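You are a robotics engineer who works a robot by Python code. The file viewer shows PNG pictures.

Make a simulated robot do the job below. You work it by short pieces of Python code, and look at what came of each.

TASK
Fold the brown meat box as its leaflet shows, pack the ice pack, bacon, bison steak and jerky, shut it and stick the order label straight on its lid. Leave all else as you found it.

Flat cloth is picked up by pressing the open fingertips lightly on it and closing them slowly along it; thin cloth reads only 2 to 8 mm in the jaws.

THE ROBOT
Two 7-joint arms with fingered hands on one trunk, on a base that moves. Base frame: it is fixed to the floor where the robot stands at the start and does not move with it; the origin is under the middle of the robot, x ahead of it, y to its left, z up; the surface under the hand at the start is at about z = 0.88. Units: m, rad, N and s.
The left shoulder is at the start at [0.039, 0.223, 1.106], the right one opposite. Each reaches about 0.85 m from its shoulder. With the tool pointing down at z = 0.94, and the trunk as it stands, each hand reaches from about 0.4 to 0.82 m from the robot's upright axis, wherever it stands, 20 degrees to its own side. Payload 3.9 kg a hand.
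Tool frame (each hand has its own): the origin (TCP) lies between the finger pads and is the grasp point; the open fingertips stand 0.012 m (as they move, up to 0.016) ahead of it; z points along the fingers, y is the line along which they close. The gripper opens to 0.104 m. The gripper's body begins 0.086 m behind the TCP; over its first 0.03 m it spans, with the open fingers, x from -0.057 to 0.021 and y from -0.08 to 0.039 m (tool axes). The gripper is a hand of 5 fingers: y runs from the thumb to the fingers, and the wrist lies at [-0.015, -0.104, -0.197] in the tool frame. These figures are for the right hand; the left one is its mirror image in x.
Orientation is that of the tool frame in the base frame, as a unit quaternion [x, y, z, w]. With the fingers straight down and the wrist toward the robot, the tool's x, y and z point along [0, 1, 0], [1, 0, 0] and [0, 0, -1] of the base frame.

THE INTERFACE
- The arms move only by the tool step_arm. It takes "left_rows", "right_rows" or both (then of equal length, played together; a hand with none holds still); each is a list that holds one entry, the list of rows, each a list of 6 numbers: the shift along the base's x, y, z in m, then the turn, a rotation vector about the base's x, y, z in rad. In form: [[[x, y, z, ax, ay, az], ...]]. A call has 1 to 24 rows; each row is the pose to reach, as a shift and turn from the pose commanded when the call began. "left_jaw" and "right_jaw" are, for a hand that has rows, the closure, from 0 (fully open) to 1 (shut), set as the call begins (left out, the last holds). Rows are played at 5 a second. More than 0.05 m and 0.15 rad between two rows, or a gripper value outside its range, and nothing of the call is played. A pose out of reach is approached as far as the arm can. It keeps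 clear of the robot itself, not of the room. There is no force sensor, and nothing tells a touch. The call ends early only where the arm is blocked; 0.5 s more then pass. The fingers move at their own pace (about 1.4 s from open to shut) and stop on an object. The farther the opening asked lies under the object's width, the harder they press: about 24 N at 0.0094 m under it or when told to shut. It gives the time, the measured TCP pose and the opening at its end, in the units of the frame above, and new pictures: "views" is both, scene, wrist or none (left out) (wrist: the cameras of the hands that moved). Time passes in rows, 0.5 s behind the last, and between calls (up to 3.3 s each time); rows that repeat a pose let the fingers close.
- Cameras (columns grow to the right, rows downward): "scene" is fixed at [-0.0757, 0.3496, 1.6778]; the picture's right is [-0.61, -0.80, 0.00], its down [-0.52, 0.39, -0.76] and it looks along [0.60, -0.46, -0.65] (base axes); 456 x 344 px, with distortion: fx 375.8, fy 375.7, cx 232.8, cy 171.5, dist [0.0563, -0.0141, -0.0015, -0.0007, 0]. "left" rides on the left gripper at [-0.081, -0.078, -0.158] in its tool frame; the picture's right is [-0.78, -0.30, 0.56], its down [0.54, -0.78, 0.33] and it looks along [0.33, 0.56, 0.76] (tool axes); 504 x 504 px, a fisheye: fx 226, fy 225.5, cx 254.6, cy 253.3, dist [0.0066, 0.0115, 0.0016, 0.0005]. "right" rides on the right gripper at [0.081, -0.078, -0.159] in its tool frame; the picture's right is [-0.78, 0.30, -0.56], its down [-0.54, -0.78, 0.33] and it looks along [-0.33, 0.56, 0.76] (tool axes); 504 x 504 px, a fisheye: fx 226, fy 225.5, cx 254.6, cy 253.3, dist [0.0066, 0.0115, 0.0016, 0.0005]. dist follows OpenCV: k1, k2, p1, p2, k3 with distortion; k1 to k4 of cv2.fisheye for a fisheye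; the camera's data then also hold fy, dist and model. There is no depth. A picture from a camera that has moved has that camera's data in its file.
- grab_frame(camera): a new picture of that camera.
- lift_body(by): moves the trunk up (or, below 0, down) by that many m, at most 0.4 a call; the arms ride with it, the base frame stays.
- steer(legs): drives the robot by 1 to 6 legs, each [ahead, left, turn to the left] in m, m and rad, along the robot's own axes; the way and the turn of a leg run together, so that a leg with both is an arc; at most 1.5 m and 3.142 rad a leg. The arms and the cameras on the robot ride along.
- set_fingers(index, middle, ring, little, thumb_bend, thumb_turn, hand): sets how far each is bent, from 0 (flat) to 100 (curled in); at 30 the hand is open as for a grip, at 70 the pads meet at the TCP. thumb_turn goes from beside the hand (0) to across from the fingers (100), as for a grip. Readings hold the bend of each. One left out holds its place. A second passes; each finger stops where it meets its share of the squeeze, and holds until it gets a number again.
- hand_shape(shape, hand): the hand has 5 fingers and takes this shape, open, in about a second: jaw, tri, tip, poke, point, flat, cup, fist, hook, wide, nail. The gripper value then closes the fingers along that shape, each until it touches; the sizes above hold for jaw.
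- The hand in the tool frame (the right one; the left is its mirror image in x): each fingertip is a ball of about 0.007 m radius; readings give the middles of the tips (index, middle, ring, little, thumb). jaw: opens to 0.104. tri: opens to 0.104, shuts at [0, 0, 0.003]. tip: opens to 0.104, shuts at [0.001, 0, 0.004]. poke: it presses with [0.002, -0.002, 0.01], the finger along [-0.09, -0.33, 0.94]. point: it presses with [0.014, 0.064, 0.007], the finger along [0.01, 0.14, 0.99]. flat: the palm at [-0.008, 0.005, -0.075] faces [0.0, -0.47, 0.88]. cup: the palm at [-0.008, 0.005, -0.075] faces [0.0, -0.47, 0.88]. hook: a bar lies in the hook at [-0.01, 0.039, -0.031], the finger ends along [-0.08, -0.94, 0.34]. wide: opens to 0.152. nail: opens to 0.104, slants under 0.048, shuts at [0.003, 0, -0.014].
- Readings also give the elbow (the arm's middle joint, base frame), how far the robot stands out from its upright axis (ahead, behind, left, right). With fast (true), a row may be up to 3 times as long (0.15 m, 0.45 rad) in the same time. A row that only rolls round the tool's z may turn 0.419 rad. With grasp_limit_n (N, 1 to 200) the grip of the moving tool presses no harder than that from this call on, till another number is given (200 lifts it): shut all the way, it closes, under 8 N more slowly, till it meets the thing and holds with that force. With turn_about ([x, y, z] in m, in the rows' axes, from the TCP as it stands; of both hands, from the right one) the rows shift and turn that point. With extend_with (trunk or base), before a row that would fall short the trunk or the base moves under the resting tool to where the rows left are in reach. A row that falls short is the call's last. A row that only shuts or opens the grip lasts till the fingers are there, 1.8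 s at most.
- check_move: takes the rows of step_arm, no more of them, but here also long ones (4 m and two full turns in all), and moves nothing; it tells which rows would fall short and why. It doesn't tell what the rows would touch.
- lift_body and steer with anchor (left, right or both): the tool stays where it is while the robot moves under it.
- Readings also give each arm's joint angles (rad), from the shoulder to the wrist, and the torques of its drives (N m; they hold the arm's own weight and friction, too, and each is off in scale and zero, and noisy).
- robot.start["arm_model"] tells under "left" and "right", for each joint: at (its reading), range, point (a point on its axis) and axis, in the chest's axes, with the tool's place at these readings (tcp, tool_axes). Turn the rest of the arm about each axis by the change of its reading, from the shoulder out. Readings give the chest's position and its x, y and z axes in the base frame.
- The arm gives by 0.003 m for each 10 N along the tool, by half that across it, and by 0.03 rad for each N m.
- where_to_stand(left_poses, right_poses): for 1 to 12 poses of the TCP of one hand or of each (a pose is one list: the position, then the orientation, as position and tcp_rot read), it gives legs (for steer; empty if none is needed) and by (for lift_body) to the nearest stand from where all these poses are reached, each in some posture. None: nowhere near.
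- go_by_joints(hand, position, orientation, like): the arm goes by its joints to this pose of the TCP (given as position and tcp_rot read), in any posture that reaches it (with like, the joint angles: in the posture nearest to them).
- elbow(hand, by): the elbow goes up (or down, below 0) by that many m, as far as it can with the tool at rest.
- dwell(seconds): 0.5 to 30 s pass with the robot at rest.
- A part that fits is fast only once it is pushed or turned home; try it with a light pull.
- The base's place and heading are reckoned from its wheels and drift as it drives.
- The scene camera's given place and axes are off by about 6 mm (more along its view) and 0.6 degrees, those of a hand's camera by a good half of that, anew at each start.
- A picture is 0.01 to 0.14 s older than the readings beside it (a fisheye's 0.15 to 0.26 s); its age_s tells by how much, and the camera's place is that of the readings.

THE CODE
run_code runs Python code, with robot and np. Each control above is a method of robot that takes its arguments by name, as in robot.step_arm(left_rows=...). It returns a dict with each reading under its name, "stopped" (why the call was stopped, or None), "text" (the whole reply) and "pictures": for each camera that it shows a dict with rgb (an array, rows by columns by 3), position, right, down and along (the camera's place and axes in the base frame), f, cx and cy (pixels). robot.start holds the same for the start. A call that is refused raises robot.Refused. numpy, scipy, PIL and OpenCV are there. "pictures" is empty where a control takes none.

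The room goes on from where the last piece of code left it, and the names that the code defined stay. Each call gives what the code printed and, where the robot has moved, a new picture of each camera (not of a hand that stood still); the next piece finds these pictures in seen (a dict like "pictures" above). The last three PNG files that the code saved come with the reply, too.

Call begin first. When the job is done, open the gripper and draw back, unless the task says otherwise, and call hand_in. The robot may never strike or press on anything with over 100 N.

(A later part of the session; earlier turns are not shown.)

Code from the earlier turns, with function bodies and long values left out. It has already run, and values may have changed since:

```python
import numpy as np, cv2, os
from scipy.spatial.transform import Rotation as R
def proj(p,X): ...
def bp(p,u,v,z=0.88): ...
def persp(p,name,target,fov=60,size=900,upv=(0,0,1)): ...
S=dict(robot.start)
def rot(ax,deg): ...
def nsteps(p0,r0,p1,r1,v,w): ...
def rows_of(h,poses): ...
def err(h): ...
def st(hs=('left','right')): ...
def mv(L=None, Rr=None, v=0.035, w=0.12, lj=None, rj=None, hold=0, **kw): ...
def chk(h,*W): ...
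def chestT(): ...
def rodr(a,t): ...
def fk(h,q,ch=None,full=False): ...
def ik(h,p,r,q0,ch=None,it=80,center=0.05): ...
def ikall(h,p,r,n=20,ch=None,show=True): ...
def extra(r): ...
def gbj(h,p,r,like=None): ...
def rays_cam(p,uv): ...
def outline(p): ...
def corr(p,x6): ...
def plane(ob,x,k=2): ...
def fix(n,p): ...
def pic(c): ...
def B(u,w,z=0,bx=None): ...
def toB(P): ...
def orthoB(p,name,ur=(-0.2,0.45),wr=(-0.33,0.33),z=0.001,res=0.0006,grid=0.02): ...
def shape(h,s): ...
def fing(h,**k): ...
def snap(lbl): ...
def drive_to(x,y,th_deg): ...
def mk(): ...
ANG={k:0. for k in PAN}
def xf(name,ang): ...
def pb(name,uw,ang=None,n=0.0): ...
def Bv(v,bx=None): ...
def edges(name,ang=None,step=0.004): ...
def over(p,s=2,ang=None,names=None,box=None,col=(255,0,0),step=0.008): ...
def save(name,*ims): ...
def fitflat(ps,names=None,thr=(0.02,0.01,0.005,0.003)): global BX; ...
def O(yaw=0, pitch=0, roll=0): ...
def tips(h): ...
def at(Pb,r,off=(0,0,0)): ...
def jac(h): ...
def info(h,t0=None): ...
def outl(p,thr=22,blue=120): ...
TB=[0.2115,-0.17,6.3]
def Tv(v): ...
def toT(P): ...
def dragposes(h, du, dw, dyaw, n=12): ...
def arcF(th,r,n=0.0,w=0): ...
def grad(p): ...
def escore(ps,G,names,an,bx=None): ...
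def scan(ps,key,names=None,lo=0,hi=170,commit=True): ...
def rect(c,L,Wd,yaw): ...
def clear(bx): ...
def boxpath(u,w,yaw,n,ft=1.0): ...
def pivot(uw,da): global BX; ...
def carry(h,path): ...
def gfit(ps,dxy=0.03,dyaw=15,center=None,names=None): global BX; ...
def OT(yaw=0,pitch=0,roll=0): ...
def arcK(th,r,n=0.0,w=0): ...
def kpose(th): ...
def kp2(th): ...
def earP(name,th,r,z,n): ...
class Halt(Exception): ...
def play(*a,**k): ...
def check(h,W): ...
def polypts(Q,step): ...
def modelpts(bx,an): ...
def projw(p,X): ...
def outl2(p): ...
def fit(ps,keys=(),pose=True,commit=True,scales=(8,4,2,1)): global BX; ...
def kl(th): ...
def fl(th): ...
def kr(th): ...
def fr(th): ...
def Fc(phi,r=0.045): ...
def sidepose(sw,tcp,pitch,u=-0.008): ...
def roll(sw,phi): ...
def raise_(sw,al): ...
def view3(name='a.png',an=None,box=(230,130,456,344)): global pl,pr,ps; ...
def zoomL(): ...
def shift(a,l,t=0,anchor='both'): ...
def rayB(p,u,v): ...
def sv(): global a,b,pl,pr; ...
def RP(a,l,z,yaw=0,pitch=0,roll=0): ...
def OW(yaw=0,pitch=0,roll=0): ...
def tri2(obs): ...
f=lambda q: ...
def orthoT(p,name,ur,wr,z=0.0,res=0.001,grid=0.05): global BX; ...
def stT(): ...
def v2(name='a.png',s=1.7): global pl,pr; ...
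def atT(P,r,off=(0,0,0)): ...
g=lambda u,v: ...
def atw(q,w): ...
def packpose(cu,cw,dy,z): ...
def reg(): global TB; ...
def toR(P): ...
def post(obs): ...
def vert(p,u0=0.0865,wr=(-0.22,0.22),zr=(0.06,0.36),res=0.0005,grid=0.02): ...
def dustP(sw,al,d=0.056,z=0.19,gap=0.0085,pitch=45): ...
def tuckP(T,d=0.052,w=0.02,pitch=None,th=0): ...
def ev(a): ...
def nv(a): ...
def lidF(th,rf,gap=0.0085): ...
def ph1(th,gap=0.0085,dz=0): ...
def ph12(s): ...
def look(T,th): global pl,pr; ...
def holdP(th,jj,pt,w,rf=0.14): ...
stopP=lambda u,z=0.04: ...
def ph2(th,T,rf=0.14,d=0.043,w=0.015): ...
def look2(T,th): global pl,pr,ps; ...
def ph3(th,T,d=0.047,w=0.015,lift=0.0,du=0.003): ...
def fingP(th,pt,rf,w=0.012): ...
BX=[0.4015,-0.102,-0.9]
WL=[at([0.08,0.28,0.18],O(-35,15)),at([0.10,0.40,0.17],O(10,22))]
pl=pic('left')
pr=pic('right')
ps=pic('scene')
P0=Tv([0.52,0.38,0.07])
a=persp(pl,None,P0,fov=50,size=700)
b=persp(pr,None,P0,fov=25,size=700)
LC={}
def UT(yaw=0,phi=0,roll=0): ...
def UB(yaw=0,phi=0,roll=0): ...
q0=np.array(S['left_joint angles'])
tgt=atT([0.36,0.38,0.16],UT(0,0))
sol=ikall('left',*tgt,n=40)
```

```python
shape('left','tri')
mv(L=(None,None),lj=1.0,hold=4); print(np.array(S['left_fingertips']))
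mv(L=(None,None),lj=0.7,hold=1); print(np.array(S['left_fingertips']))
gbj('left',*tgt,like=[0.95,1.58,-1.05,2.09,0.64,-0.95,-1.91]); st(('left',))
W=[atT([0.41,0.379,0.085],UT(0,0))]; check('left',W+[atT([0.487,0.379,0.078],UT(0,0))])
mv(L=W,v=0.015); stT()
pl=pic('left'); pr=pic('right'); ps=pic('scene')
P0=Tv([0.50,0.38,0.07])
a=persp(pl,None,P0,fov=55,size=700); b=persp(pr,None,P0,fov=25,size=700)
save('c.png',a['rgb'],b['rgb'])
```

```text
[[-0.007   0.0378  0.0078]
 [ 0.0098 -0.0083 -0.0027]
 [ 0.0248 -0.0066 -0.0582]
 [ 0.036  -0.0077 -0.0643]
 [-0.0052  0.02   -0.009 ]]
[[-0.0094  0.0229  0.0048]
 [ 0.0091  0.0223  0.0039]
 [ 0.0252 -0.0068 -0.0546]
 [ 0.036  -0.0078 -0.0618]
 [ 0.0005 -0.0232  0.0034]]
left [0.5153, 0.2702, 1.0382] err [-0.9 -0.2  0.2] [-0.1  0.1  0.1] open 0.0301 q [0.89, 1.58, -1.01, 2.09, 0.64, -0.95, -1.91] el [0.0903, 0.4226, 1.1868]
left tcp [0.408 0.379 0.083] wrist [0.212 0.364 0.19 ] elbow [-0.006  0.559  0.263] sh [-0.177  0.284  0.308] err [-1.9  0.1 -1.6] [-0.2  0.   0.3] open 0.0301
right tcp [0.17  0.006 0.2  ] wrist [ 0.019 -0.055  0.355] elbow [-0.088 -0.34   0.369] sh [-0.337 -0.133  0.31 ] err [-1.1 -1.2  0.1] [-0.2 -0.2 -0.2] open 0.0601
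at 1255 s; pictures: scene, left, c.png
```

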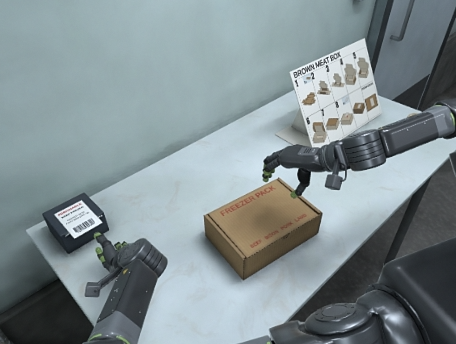

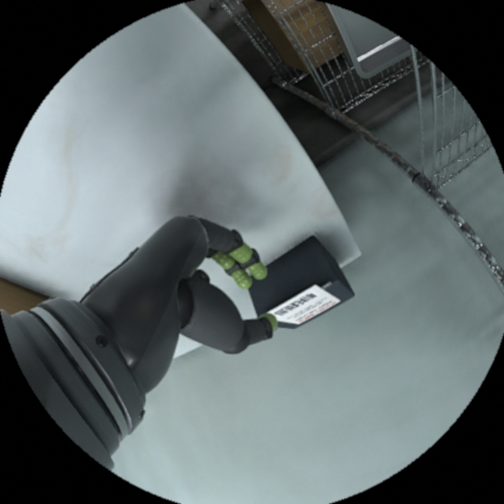

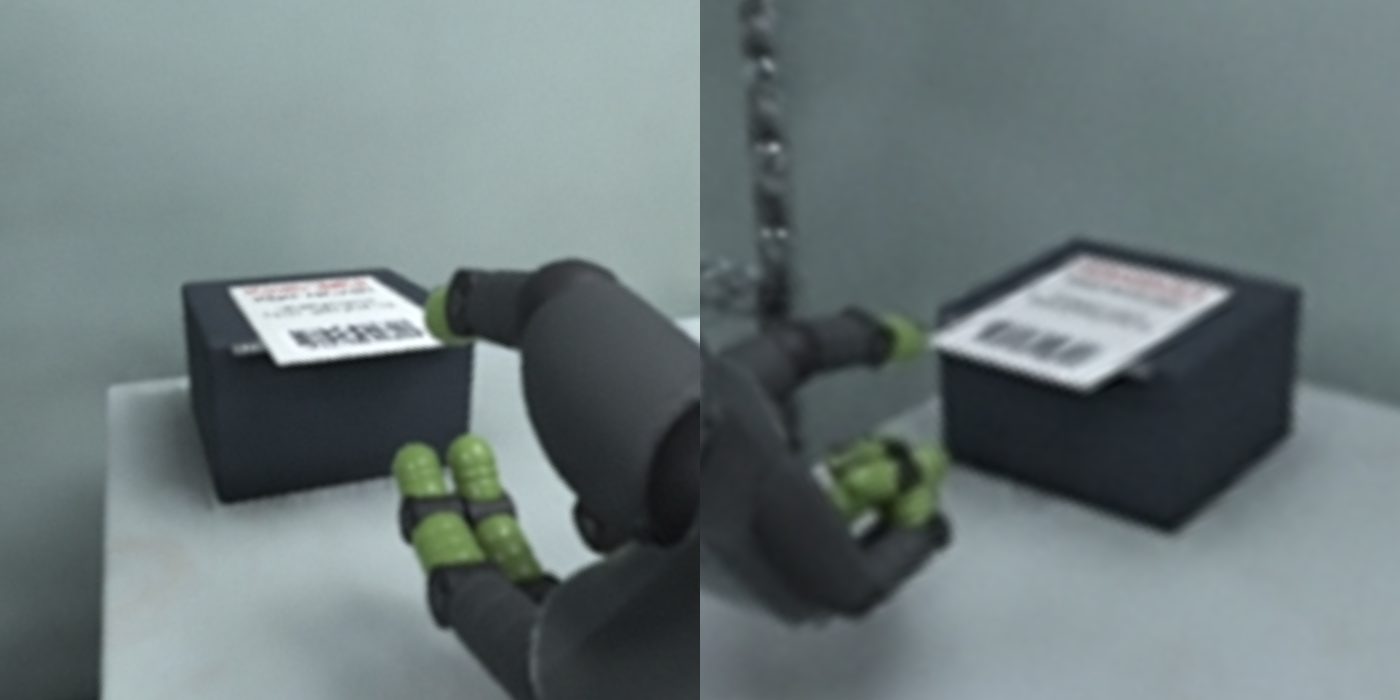

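```python
def label_corners(p,guess,show=None):
    # fit white quadrilateral edges in a rectified view around the guess (4x3 world points)
    c=np.mean(guess,0); a=persp(p,None,c,fov=2*np.degrees(np.arctan(0.085/np.linalg.norm(c-np.array(p['position'])))),size=800)
    return a
for nm,qa,qb in (('nl',(278,365),(230,343)),('fr',(372,277),(534,291)),('fl',(229,287),(380,254))):
    X,res=tri2([(a,qa),(b,qb)]); print(nm,toT(X).round(4),res)
print('printer bnl',toT(bp(a,222,502,0.879)).round(4),toT(bp(b,243,455,0.879)).round(4),'bnr',toT(bp(b,473,532,0.879)).round(4))
print('tips seen',toT(tri2([(a,(437,313)),(b,(203,338))])[0]).round(4),'read',toT(tips('left'))[[0,1,4]].round(4).tolist())
```

```text
nl [0.4683 0.4157 0.0772] [array([1.2, 4.3]), array([ 0.3, -3.9])]
fr [0.5818 0.3416 0.0785] [array([0.6, 1.9]), array([ 0. , -2.5])]
fl [0.5774 0.4174 0.0801] [array([0.5, 1.3]), array([-0.1, -1.5])]
printer bnl [0.5137 0.4342 0.001 ] [0.5068 0.4423 0.001 ] bnr [0.5073 0.3246 0.001 ]
tips seen [0.4131 0.3822 0.1078] read [[0.4128, 0.3886, 0.0605], [0.412, 0.3701, 0.0611], [0.4115, 0.3789, 0.1066]]
at 1255 s; pictures: none, as the robot has not moved
```

```python
mv(L=atT([0.455,0.379,0.0785],UT(0,0)),v=0.01)
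mv(L=atT([0.4835,0.379,0.0785],UT(0,0)),v=0.006); stT(); print(toT(tips('left'))[[0,1,4]].round(4).tolist())
def vlab(P0=None,name='c.png',fa=60,fb=22):
    global pl,pr,a,b
    pl=pic('left'); pr=pic('right')
    P0=np.array(S['left_position'])+R.from_quat(S['left_tcp_rot']).apply([0,0,0.035]) if P0 is None else P0
    a=persp(pl,None,P0,fov=fa,size=700); b=persp(pr,None,P0,fov=fb,size=700); save(name,a['rgb'],b['rgb'])
vlab()
```

```text
left tcp [0.483 0.379 0.08 ] wrist [0.287 0.364 0.183] elbow [0.03  0.524 0.232] sh [-0.176  0.284  0.309] err [-0.9 -0.1  1.6] [-0.2  0.2  0.3] open 0.0301
right tcp [0.168 0.006 0.201] wrist [ 0.021 -0.055  0.356] elbow [-0.088 -0.34   0.369] sh [-0.336 -0.132  0.31 ] err [-2.7 -1.6  1.2] [-0.2 -0.2 -0.2] open 0.0601
[[0.4873, 0.3884, 0.0572], [0.4865, 0.3699, 0.0578], [0.4861, 0.3786, 0.1033]]
at 1258 s; pictures: scene, left, c.png
```

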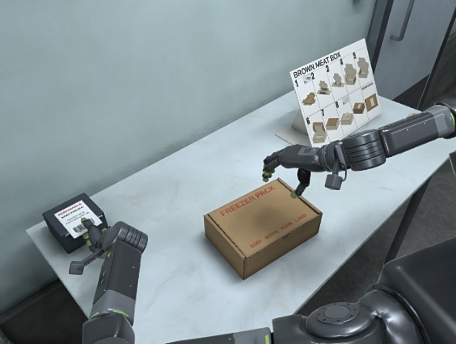

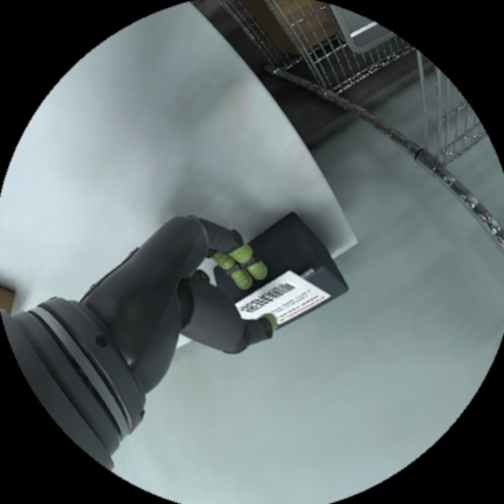

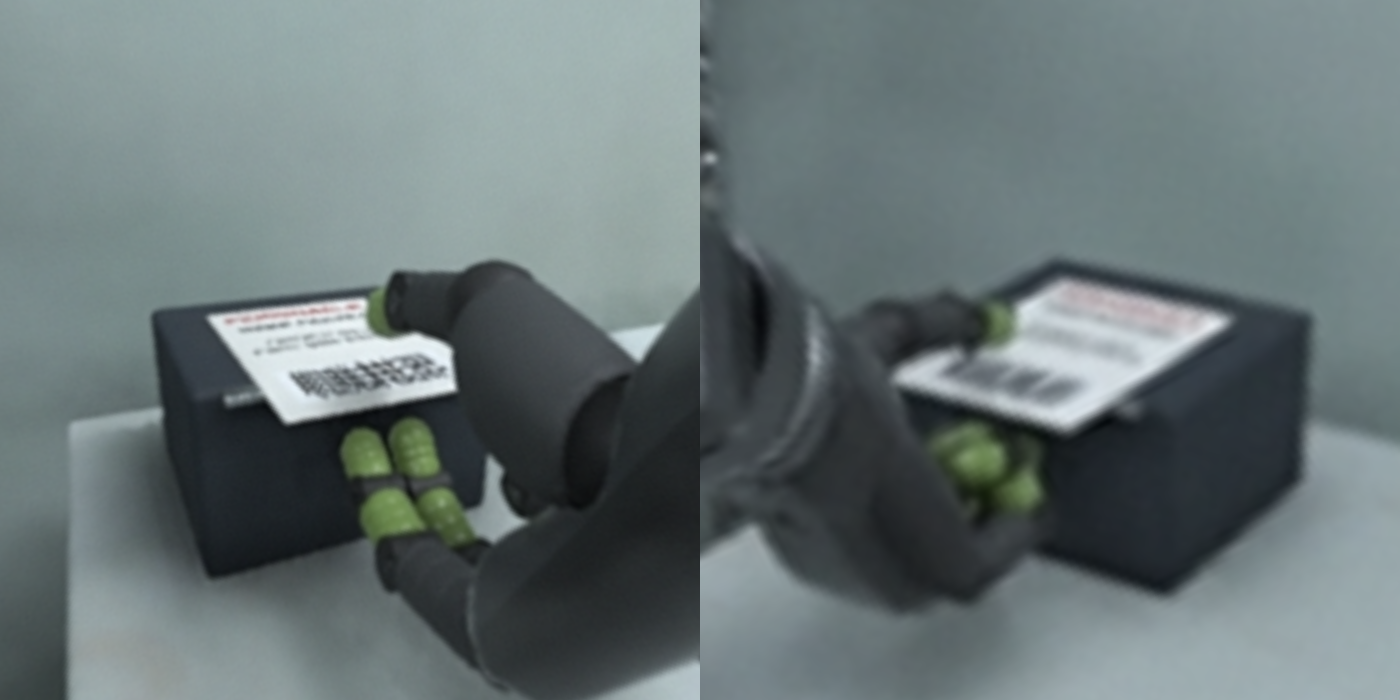

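```python
mv(L=atT([0.4835,0.379,0.0765],UT(0,0)),v=0.003,lj=0.9,hold=2,grasp_limit_n=7); print(S['left_opening'],toT(tips('left'))[[0,1,4]].round(4).tolist())
mv(L=(None,None),lj=1.0,hold=6,grasp_limit_n=7); print(S['left_opening'],err('left'),toT(tips('left'))[[0,1,4]].round(4).tolist())
vlab()
```

```text
0.0111 [[0.4871, 0.3869, 0.0678], [0.4862, 0.3708, 0.0678], [0.4848, 0.3792, 0.0878]]
0.0001 (array([-0.2,  0.7,  1.3]), array([-0.2,  0.2,  0.2])) [[0.4873, 0.3885, 0.0727], [0.4877, 0.37, 0.0727], [0.4872, 0.3801, 0.0852]]
at 1261 s; pictures: scene, left, c.png
```

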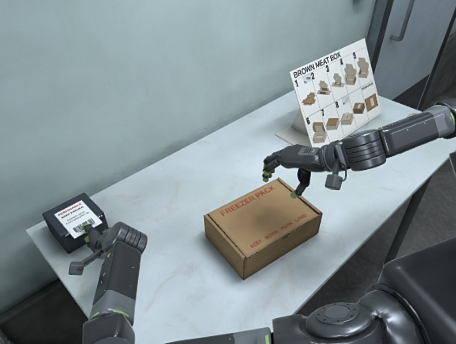

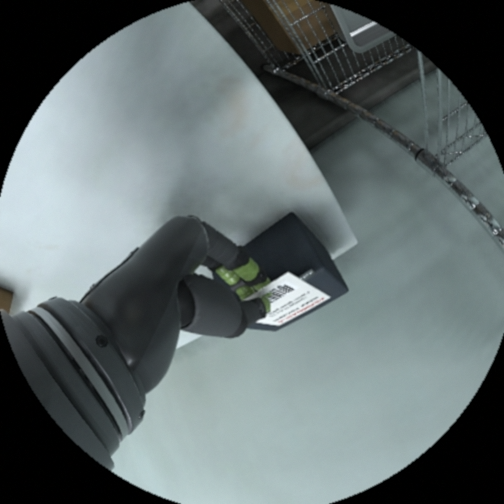

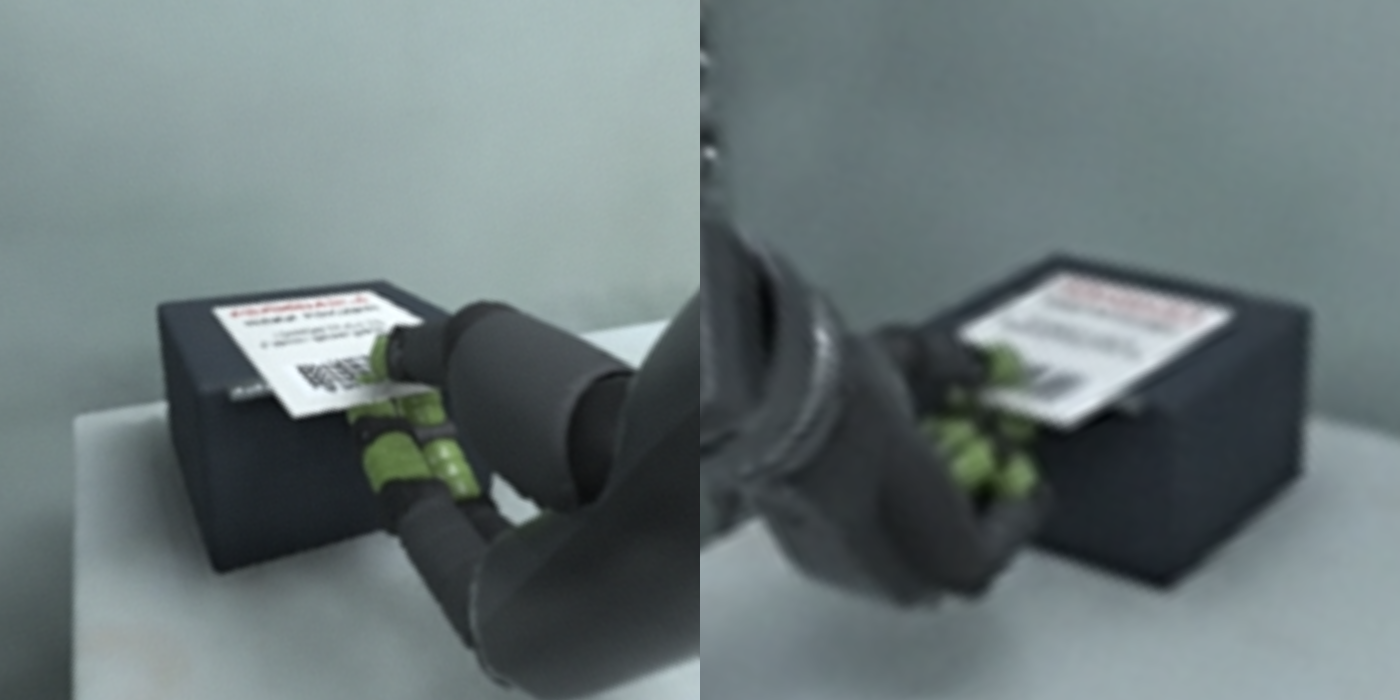

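```python
mv(L=atT([0.475,0.379,0.090],UT(0,0)),v=0.004); print(S['left_opening'],err('left'))
vlab(name='b.png')
mv(L=atT([0.44,0.379,0.105],UT(0,0)),v=0.008); print(S['left_opening'],err('left'),np.array(S['left_fingertips'])[[0,1,4]].tolist())
vlab()
```

```text
0.0001 (array([ 1.2,  0.3, -0.5]), array([-0.2,  0.2,  0.3]))
0.0001 (array([-0.9, -0.1, -0.6]), array([-0.2,  0.2,  0.3])) [[-0.0088, 0.0051, 0.004], [0.0097, 0.0051, 0.0043], [-0.0004, -0.0074, 0.0038]]
at 1264 s; pictures: scene, left, b.png, c.png
```

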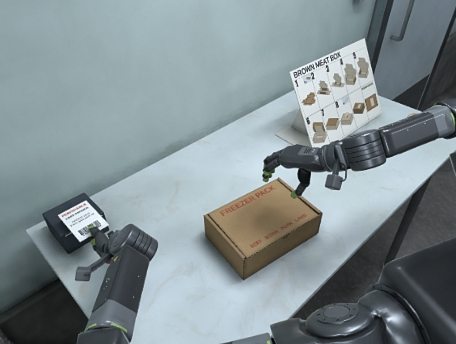

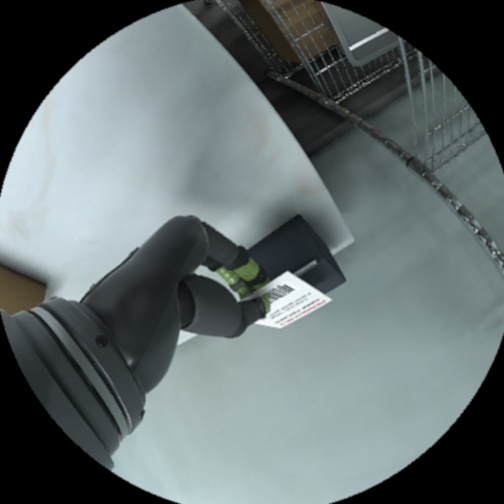

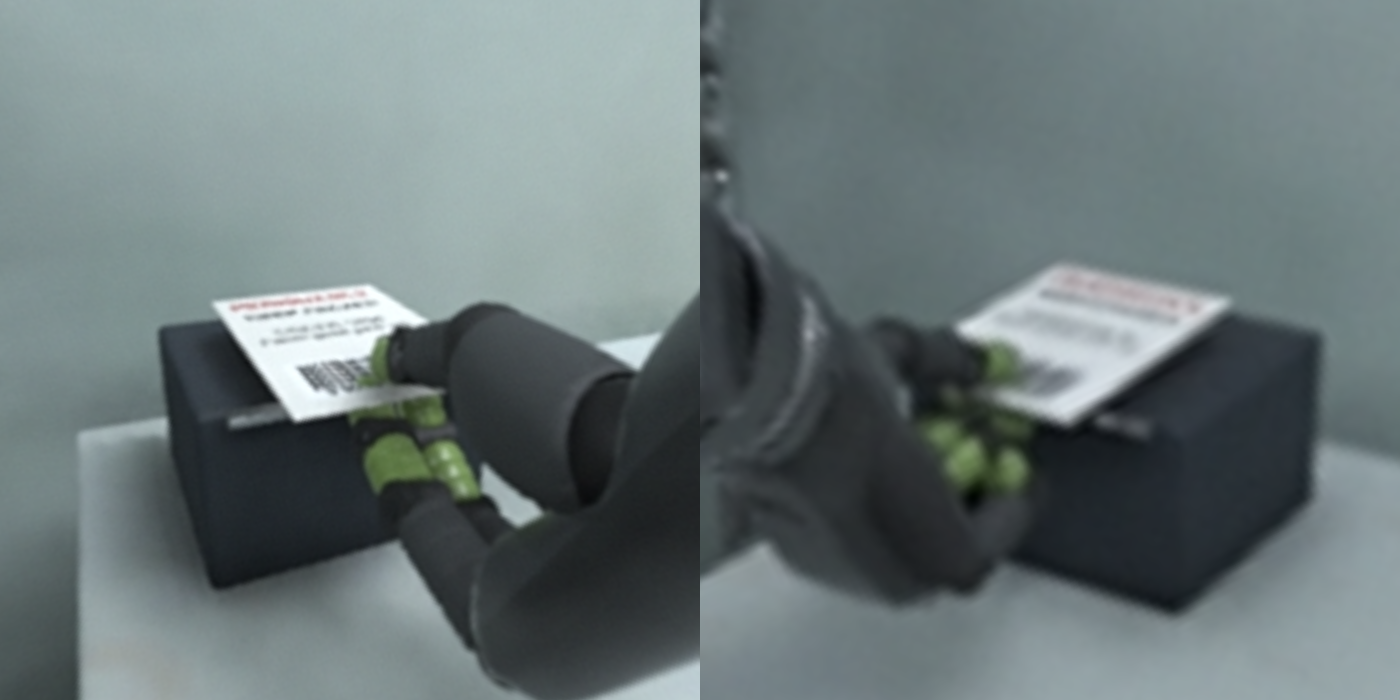

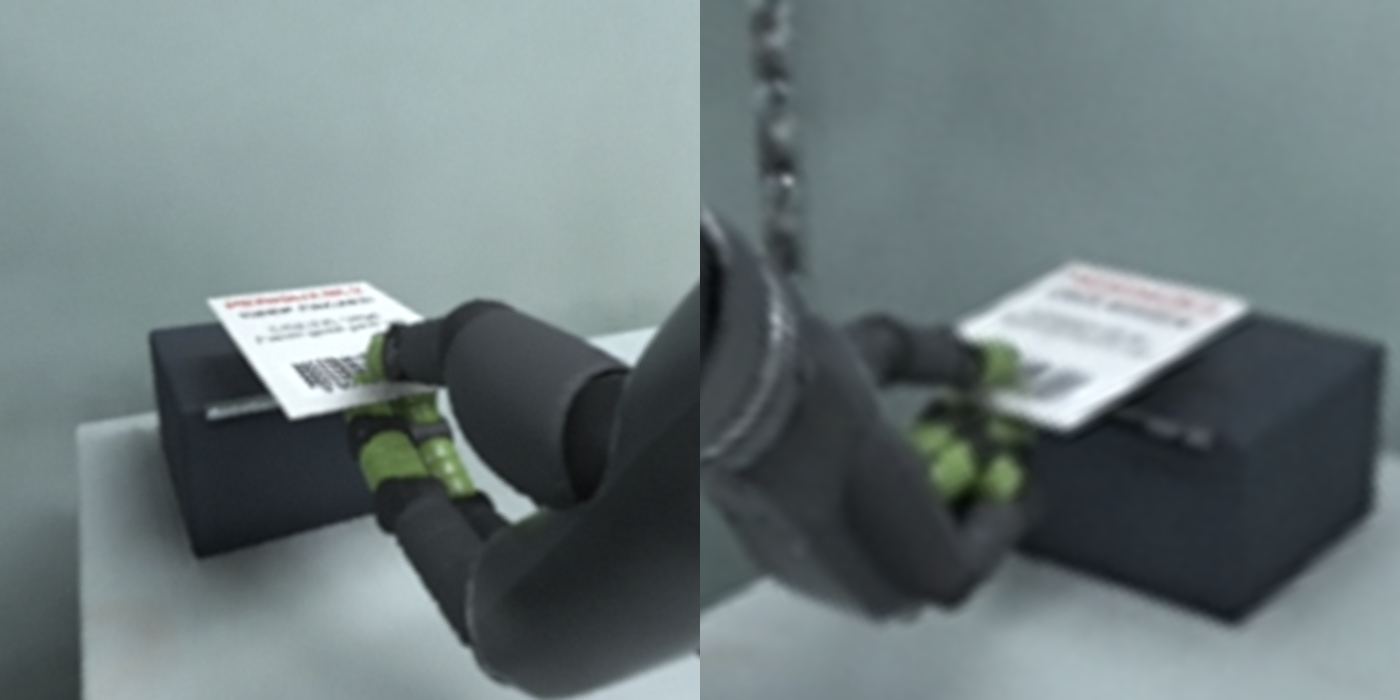

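```python
WL=[atT([0.40,0.36,0.17],UT(0,5)),at([0.10,0.16,0.18],UB(-10,12))]
WR=[at([-0.05,-0.22,0.2],O(30,10))]
check('left',WL); check('right',WR)
mv(L=WL,Rr=WR,v=0.02,w=0.08)
c=Bv([-0.53,0.0,0]); drive_to(c[0],c[1],BX[2]); st()
print(toB(S['left_position']).round(3),toB(S['right_position']).round(3))
WL=[at([-0.04,-0.018,0.16],UB(0,20))]; check('left',WL)
WR=[at([0.03,-0.20,0.16],O(70,12))]; check('right',WR)
mv(L=WL,Rr=WR,v=0.02,w=0.08); shape('right','tip'); st()
pl=pic('left'); pr=pic('right'); ps=pic('scene')
a=persp(pl,None,Bv([0,-0.01,0.1]),fov=80,size=700); b=persp(pr,None,Bv([0,-0.01,0.1]),fov=60,size=700)
save('c.png',over(a,1,names=['floor','F','D','Sl','Sr'],step=0.012),over(b,1,names=['floor','F','D','Sl','Sr'],step=0.012))
```

```text
None [] [-0.1302, -0.0958, -0.017]
left [0.4023, 0.1944, 1.0553] err [0. 0. 0.] [0. 0. 0.] open 0.0001 q [1.13, 1.08, -0.98, 2.13, 0.87, -1.44, -2.14] el [0.0546, 0.405, 1.1257]
right [0.3396, -0.2101, 1.0772] err [0. 0. 0.] [0. 0. 0.] open 0.0601 q [1.82, 0.93, -1.64, 2.04, 1.4, -0.85, 0.47] el [0.0887, -0.5736, 1.2416]
[-0.003  0.297  0.177] [-0.062 -0.108  0.199]
left [0.3616, -0.1202, 1.0385] err [-0.7 -0.3  0.5] [ 0.2 -0.3 -0. ] open 0.0001 q [1.48, 0.2, -1.41, 1.86, 0.9, -1.75, -1.6] el [0.2141, 0.1666, 1.1552]
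right [0.4288, -0.3034, 1.0381] err [-1.6 -0.8  0.1] [ 0.4  0.  -0. ] open 0.0977 q [1.56, 0.85, -1.44, 1.33, 2.16, -1.06, -0.9] el [0.1111, -0.5528, 1.1858]
at 1276 s; pictures: scene, right, left, c.png
```

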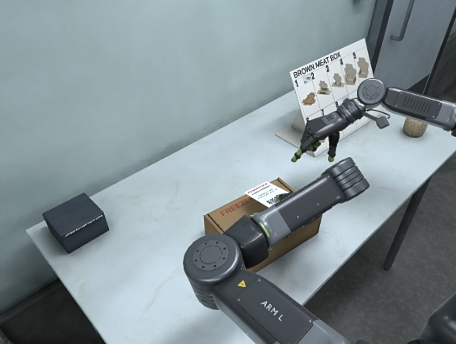

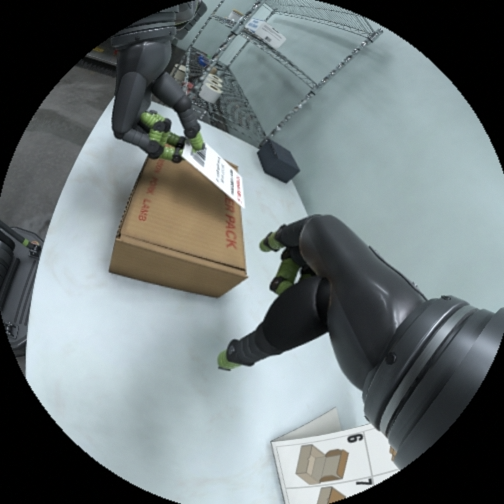

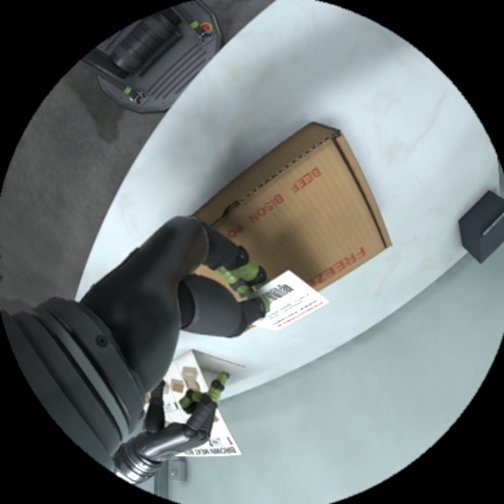

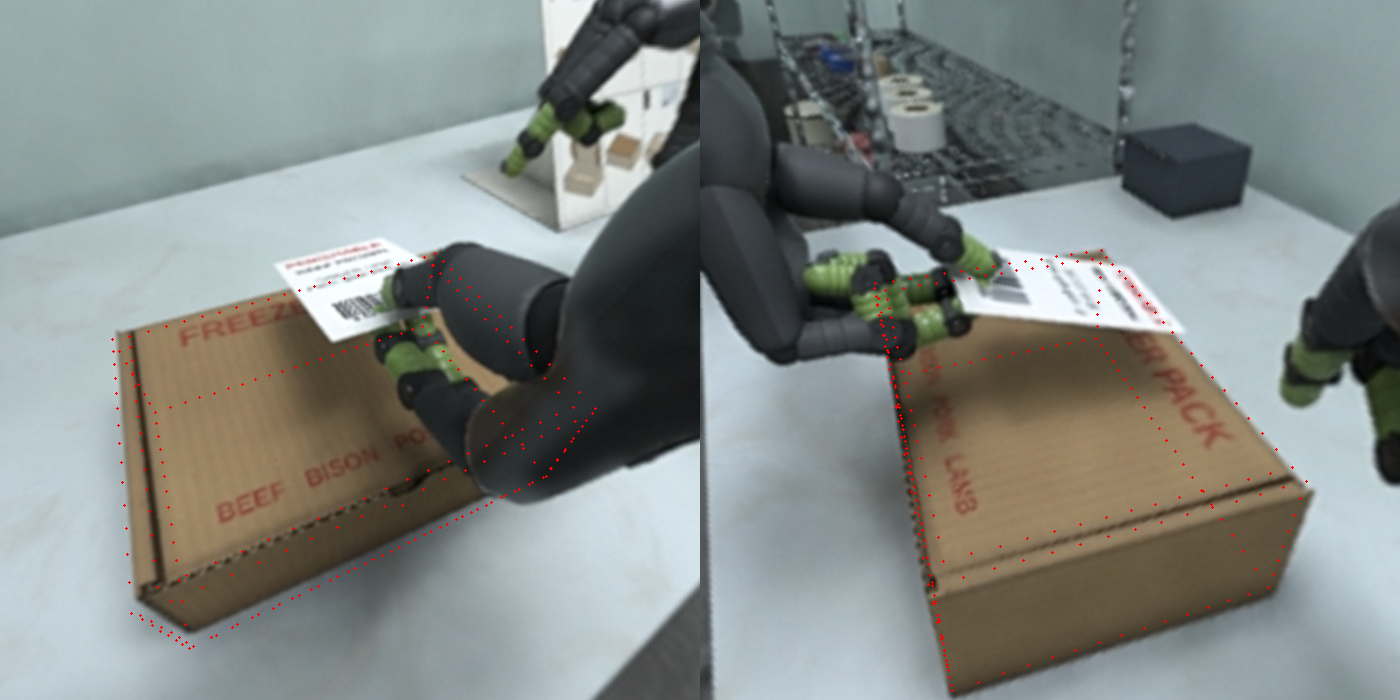

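```python
from scipy.ndimage import map_coordinates
from scipy.optimize import least_squares
BX0=list(BX); fit([pl,pr],(),True)
bxs={}
for nm,p in (('left',pl),('right',pr)):
    keep=list(BX); fit([p],(),True,scales=(3,2,1)); bxs[nm]=list(BX); BX=keep
LW,LL=0.076,0.113
def lab_pts(x,n=14,size=None):
    w_,l_=size or (LW,LL); t=np.linspace(-0.42,0.42,n)
    E=[np.c_[np.full(n,l_/2),t*w_],np.c_[np.full(n,-l_/2),t*w_],np.c_[t*l_,np.full(n,w_/2)],np.c_[t*l_,np.full(n,-w_/2)]]
    N=[(1,0),(-1,0),(0,1),(0,-1)]
    P=np.vstack(E); Nn=np.repeat(N,n,0); q=R.from_euler('xyz',x[3:6],degrees=True)
    return Bv(q.apply(np.c_[P,np.zeros(len(P))])+x[:3]),Bv(q.apply(np.c_[P+0.001*Nn,np.zeros(len(P))])+x[:3])
def lab_fit(ps_,x,free=(0,1,2,3,4,5),size=False,win=(6,3,2,2)):
    x=np.r_[np.array(x[:6],float),LW,LL]; free=list(free)+([6,7] if size else [])
    for W_ in win:
        obs=[]
        for p in ps_:
            im=p['rgb'].astype(float).min(2); X,Xo=lab_pts(x,size=tuple(x[6:])); uv=proj(p,X)
            tng=np.zeros_like(uv)
            for k in range(4): sl=slice(k*14,k*14+14); tng[sl]=np.gradient(uv[sl],axis=0)
            n=np.c_[-tng[:,1],tng[:,0]]; n/=np.linalg.norm(n,axis=1)[:,None]; n*=np.sign(((proj(p,Xo)-uv)*n).sum(1))[:,None]
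            s=np.arange(-W_-1.5,W_+1.51,0.25); Q=uv[:,None]+s[None,:,None]*n[:,None]
            I=map_coordinates(im,[Q[...,1],Q[...,0]],order=1,mode='nearest'); G=I[:,:-6]-I[:,6:]; sc=s[3:-3]
            for i in range(len(uv)):
                k=int(np.argmax(G[i]*(I[i,:-6]>170)))
                if G[i,k]>25 and 2<=k<len(sc)-2 and I[i,max(0,k-3):k+1].max()>190:
                    w_=np.clip(G[i,max(0,k-4):k+5]-0.5*G[i,k],0,None); obs.append((p,i,uv[i]+n[i]*(w_@sc[max(0,k-4):k+5])/w_.sum(),n[i]))
        def res(y):
            z=x.copy(); z[free]=y; X=lab_pts(z,size=tuple(z[6:]))[0]; U={id(p):proj(p,X) for p in ps_}
            return np.array([(U[id(p)][i]-q)@n_ for p,i,q,n_ in obs])
        r_=least_squares(res,x[free],loss='soft_l1',f_scale=0.4,x_scale=np.array([1e-3]*3+[1]*3+[1e-3]*2)[free]); x[free]=r_.x
    print('label',x[:3].round(4),x[3:6].round(2),x[6:].round(4),'n',len(obs),'med',np.median(np.abs(r_.fun)).round(2))
    return x
def lab_over(p,x):
    im=p['rgb'].copy()
    for u,v in proj(p,lab_pts(x,size=tuple(x[6:]) if len(x)>6 else None)[0]): cv2.circle(im,(int(round(u)),int(round(v))),1,(0,0,255),-1)
    return im
cs=[tri2([(a,qa),(b,qb)]) for qa,qb in (((330,340),(296,249)),((274,264),(434,265)),((384,238),(486,332)))]
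for X,r_ in cs: print(toB(X).round(4),r_)
nl,fl,fr=[toB(X) for X,_ in cs]; ex=fl-nl; ey=fl-fr; ez=np.cross(ex,ey); M=np.c_[ex/np.linalg.norm(ex),np.cross(ez,ex)/np.linalg.norm(np.cross(ez,ex)),ez/np.linalg.norm(ez)]
x0=np.r_[(nl+fr)/2,R.from_matrix(M).as_euler('xyz',degrees=True)]; print(x0.round(3))
xb=lab_fit([pl,pr],x0,size=True); xl=lab_fit([pl],xb); xr=lab_fit([pr],xb)
save('c.png',lab_over(a,xb),lab_over(b,xb))
```

```text
fit [ 0.4052 -0.1064 -2.1949] {} n 489 rms 0.56
fit [ 0.4084 -0.1059 -0.9317] {} n 249 rms 0.37
fit [ 0.4029 -0.1057 -1.186 ] {} n 240 rms 0.4
[-0.0298  0.018   0.1505] [array([ -5.6, -11.2]), array([-7.1,  8.2])]
[0.0576 0.0212 0.1312] [array([-0. , -0.1]), array([-0. ,  0.1])]
[ 0.0539 -0.0541  0.1334] [array([0.6, 1.3]), array([ 1.1, -1.6])]
[ 1.2000e-02 -1.8000e-02  1.4200e-01 -5.5200e-01  1.2436e+01  2.1030e+00]
label [ 0.0025 -0.0164  0.146 ] [-0.45 17.01 -0.19] [0.0757 0.1088] n 70 med 0.22
label [-0.0267 -0.0095  0.1679] [ 2.92 22.59 -3.24] [0.076 0.113] n 30 med 0.21
label [-0.0175 -0.0582  0.1736] [ 0.07 22.84 13.52] [0.076 0.113] n 33 med 0.12
at 1276 s; pictures: c.png
```

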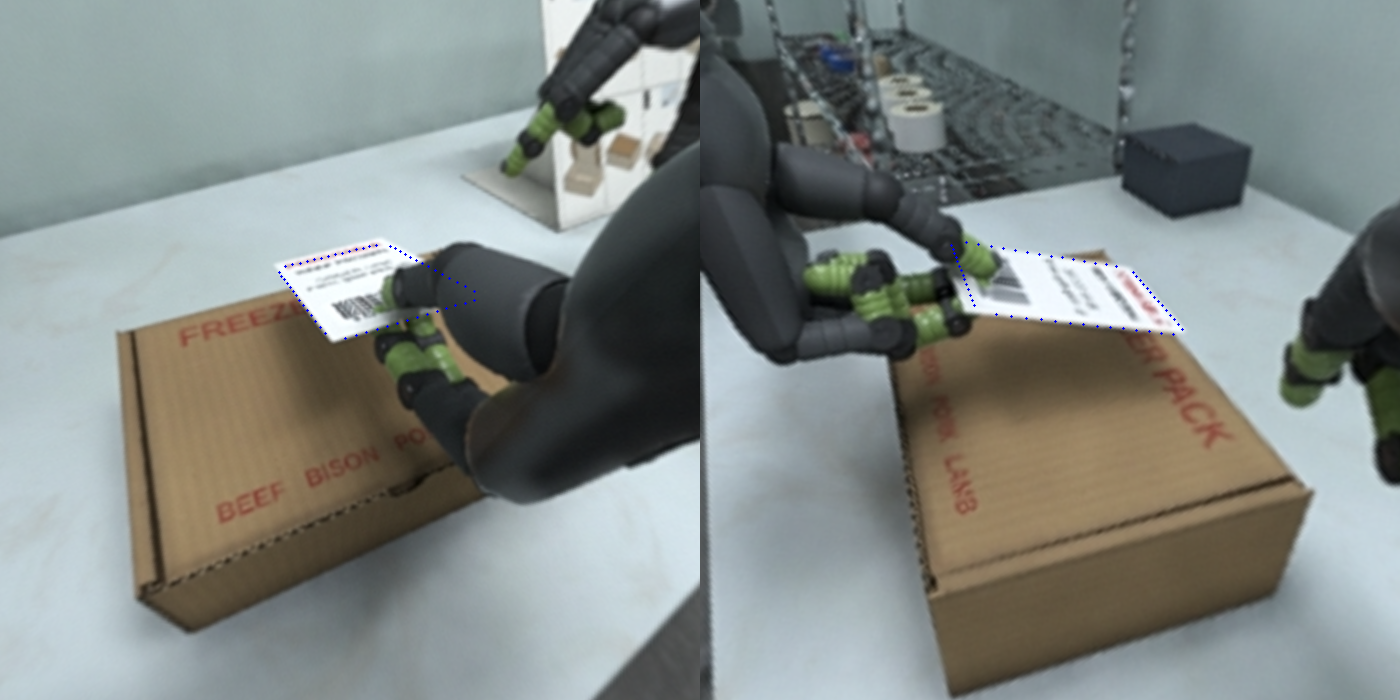

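```python
qL=rot('z',BX[2])*R.from_euler('xyz',xb[3:6],degrees=True); cW=Bv(xb[:3]); farW=cW+qL.apply([0.0555,0,0])
pT=np.array(S['left_position']); rT=R.from_quat(S['left_tcp_rot'])
FARo=rT.inv().apply(farW-pT); QL=rT.inv()*qL; print(FARo.round(4))
BX=[0.405,-0.1058,-1.05]
def labP(u,w,z,phi=19,yaw=0,roll=0):
    r=rot('z',BX[2]+yaw)*rot('y',phi)*rot('x',roll)*QL.inv(); return at([u,w,z],r,FARo)
def presP(u,z,w=-0.018): return at([u,w,z],O(88,0),(0.002,0,0.004))
WL=[labP(0.0565,-0.018,0.105),labP(0.0565,-0.018,0.0925)]
WR=[at([0.06,-0.12,0.16],O(85,5)),presP(0.075,0.145)]
check('left',WL); check('right',WR+[presP(0.051,0.09)])
mv(L=WL,v=0.006); mv(Rr=WR,rj=0.66,v=0.015); st(); print(np.array(S['right_fingertips']),toB(tips('left')).round(3))
def vtop(z=0.089,name='c.png'):
    global pl,pr,ps
    pl=pic('left'); pr=pic('right'); ps=pic('scene')
    save(name,orthoB(pl,None,(-0.11,0.11),(-0.145,0.145),z=z,res=0.00033,grid=0.02),orthoB(pr,None,(-0.11,0.11),(-0.145,0.145),z=z,res=0.00033,grid=0.02))
vtop()
```

```text
[ 0.004  -0.0043  0.1031]
left [0.3626, -0.1236, 1.0045] err [-1.1 -1.4 -0.1] [ 0.2 -0.3  0.3] open 0.0001 q [1.42, 0.18, -1.46, 1.81, 0.86, -1.72, -1.58] el [0.2102, 0.1625, 1.143]
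right [0.4794, -0.1245, 1.0273] err [-2.3  0.8  0.3] [ 0.1 -0.  -0. ] open 0.0342 q [1.61, 0.14, -1.48, 0.64, 2.07, -1.32, -1.09] el [0.2117, -0.3523, 1.2071]
[[ 0.0002  0.0238  0.0042]
 [-0.0095 -0.0035 -0.047 ]
 [-0.0248 -0.0069 -0.0548]
 [-0.0349 -0.0078 -0.0615]
 [-0.0001 -0.0258  0.0029]] [[-0.04  -0.01   0.12 ]
 [-0.039 -0.027  0.121]
 [-0.101 -0.046  0.153]
 [-0.105 -0.059  0.157]
 [-0.036 -0.019  0.13 ]]
at 1281 s; pictures: scene, right, left, c.png
```

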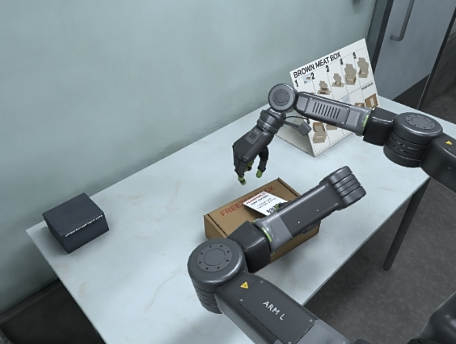

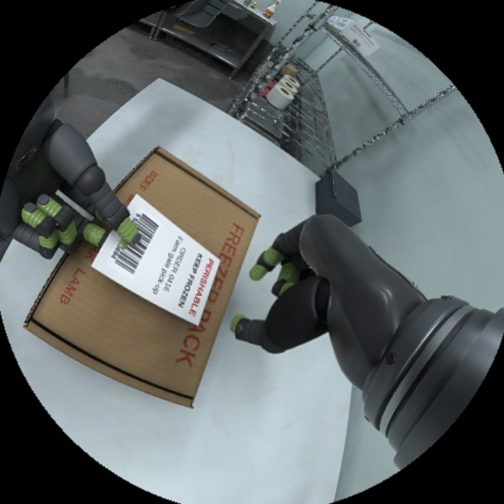

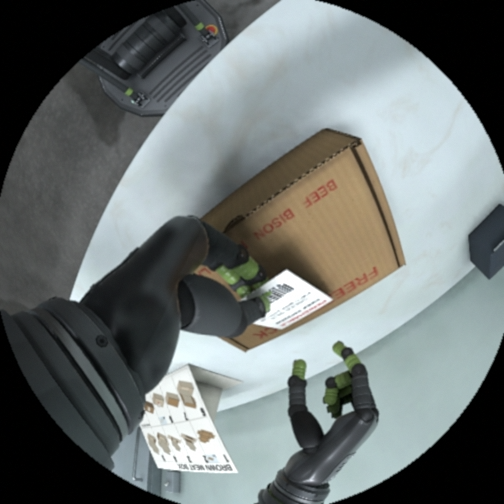

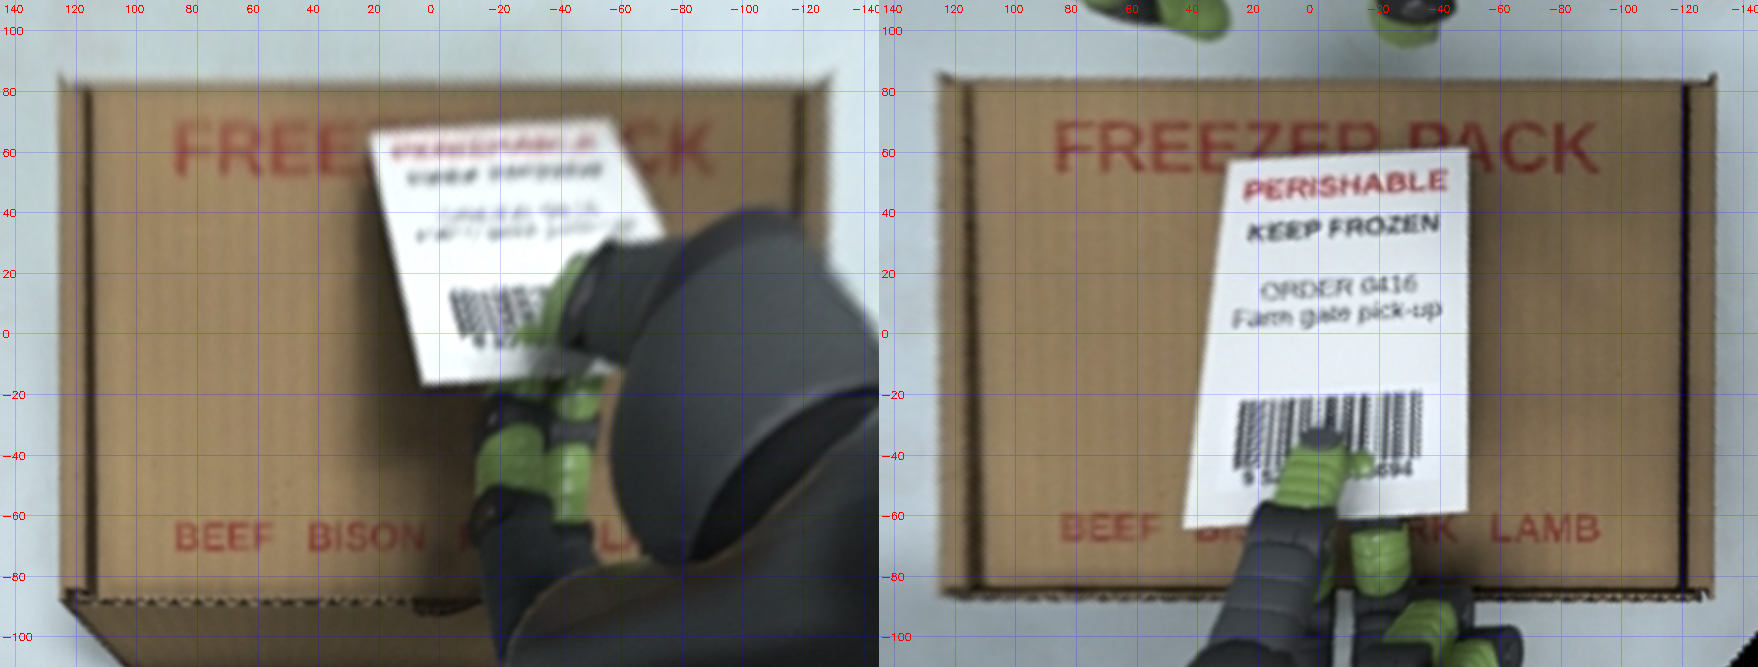

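```python
def reg_cam(p):
    # return a copy of p whose pose is shifted so that its own box fit coincides with BX
    global BX
    keep=list(BX); fit([p],(),True,scales=(4,2,1)); b_=list(BX); BX=keep
    q=rot('z',BX[2]-b_[2]); p2=dict(p)
    p2['position']=np.array([BX[0],BX[1],0])+q.apply(np.array(p['position'])-[b_[0],b_[1],0])
    for k in ('right','down','along'): p2[k]=q.apply(p[k])
    return p2
def measure(x0):
    l2,r2=reg_cam(pl),reg_cam(pr)
    x=lab_fit([l2,r2],x0,size=True,win=(12,8,5,3,2,2))
    q=R.from_euler('xyz',x[3:6],degrees=True)
    print('far corners',[ (x[:3]+q.apply([x[6+1]/2,s*x[6]/2,0])).round(4).tolist() for s in (1,-1)])
    a=persp(l2,None,Bv([0,-0.018,0.1]),fov=50,size=700); b=persp(r2,None,Bv([0,-0.018,0.1]),fov=55,size=700,upv=Bv([1,0,0])-Bv([0,0,0]))
    save('c.png',over(dict(a,rgb=lab_over(a,x)),1,names=['F','D','Sl','Sr'],step=0.012),over(dict(b,rgb=lab_over(b,x)),1,names=['F','D','Sl','Sr'],step=0.012))
    return x
xm=measure(np.array([0.004,-0.014,0.112,0,19,3]))
```

```text
fit [ 0.4073 -0.1075 -1.2608] {} n 347 rms 0.38
fit [ 0.4025 -0.1085 -1.0707] {} n 437 rms 0.57
label [ 0.0057 -0.0133  0.1133] [ 0.32 19.36  3.69] [0.0762 0.1156] n 84 med 0.24
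far corners [[0.0578, 0.0283, 0.0943], [0.0625, -0.0478, 0.0939]]
at 1281 s; pictures: c.png
```

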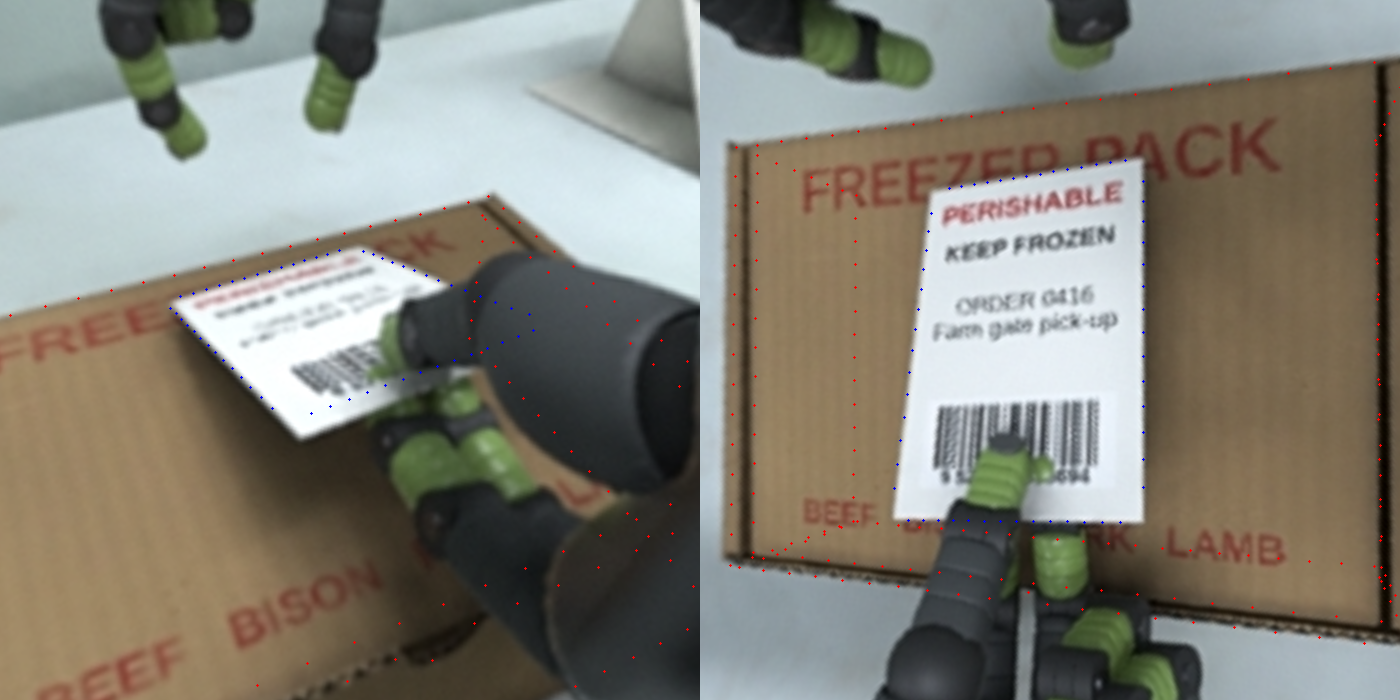

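```python
cur=dict(u=0.0565-0.003,w=-0.018-0.008,z=0.0925-0.004,yaw=-3.6)
mv(L=labP(cur['u'],cur['w'],0.0925,yaw=cur['yaw']),v=0.003,w=0.03)
mv(L=labP(cur['u'],cur['w'],cur['z'],yaw=cur['yaw']),v=0.002,hold=2); print(err('left'))
vtop(0.087,'b.png')
xm=measure(np.array([0.003,-0.018,0.106,0,17.5,0]))
```

```text
(array([-0.8,  0.4, -0.5]), array([ 0.2, -0. ,  0.1]))
fit [ 0.4066 -0.107  -1.1994] {} n 348 rms 0.4
fit [ 0.4023 -0.1077 -0.9978] {} n 439 rms 0.53
label [ 0.0029 -0.018   0.1084] [ 0.47 19.47 -0.06] [0.0764 0.1157] n 84 med 0.18
far corners [[0.0576, 0.0201, 0.0894], [0.0573, -0.0563, 0.0888]]
at 1283 s; pictures: scene, left, b.png, c.png
```

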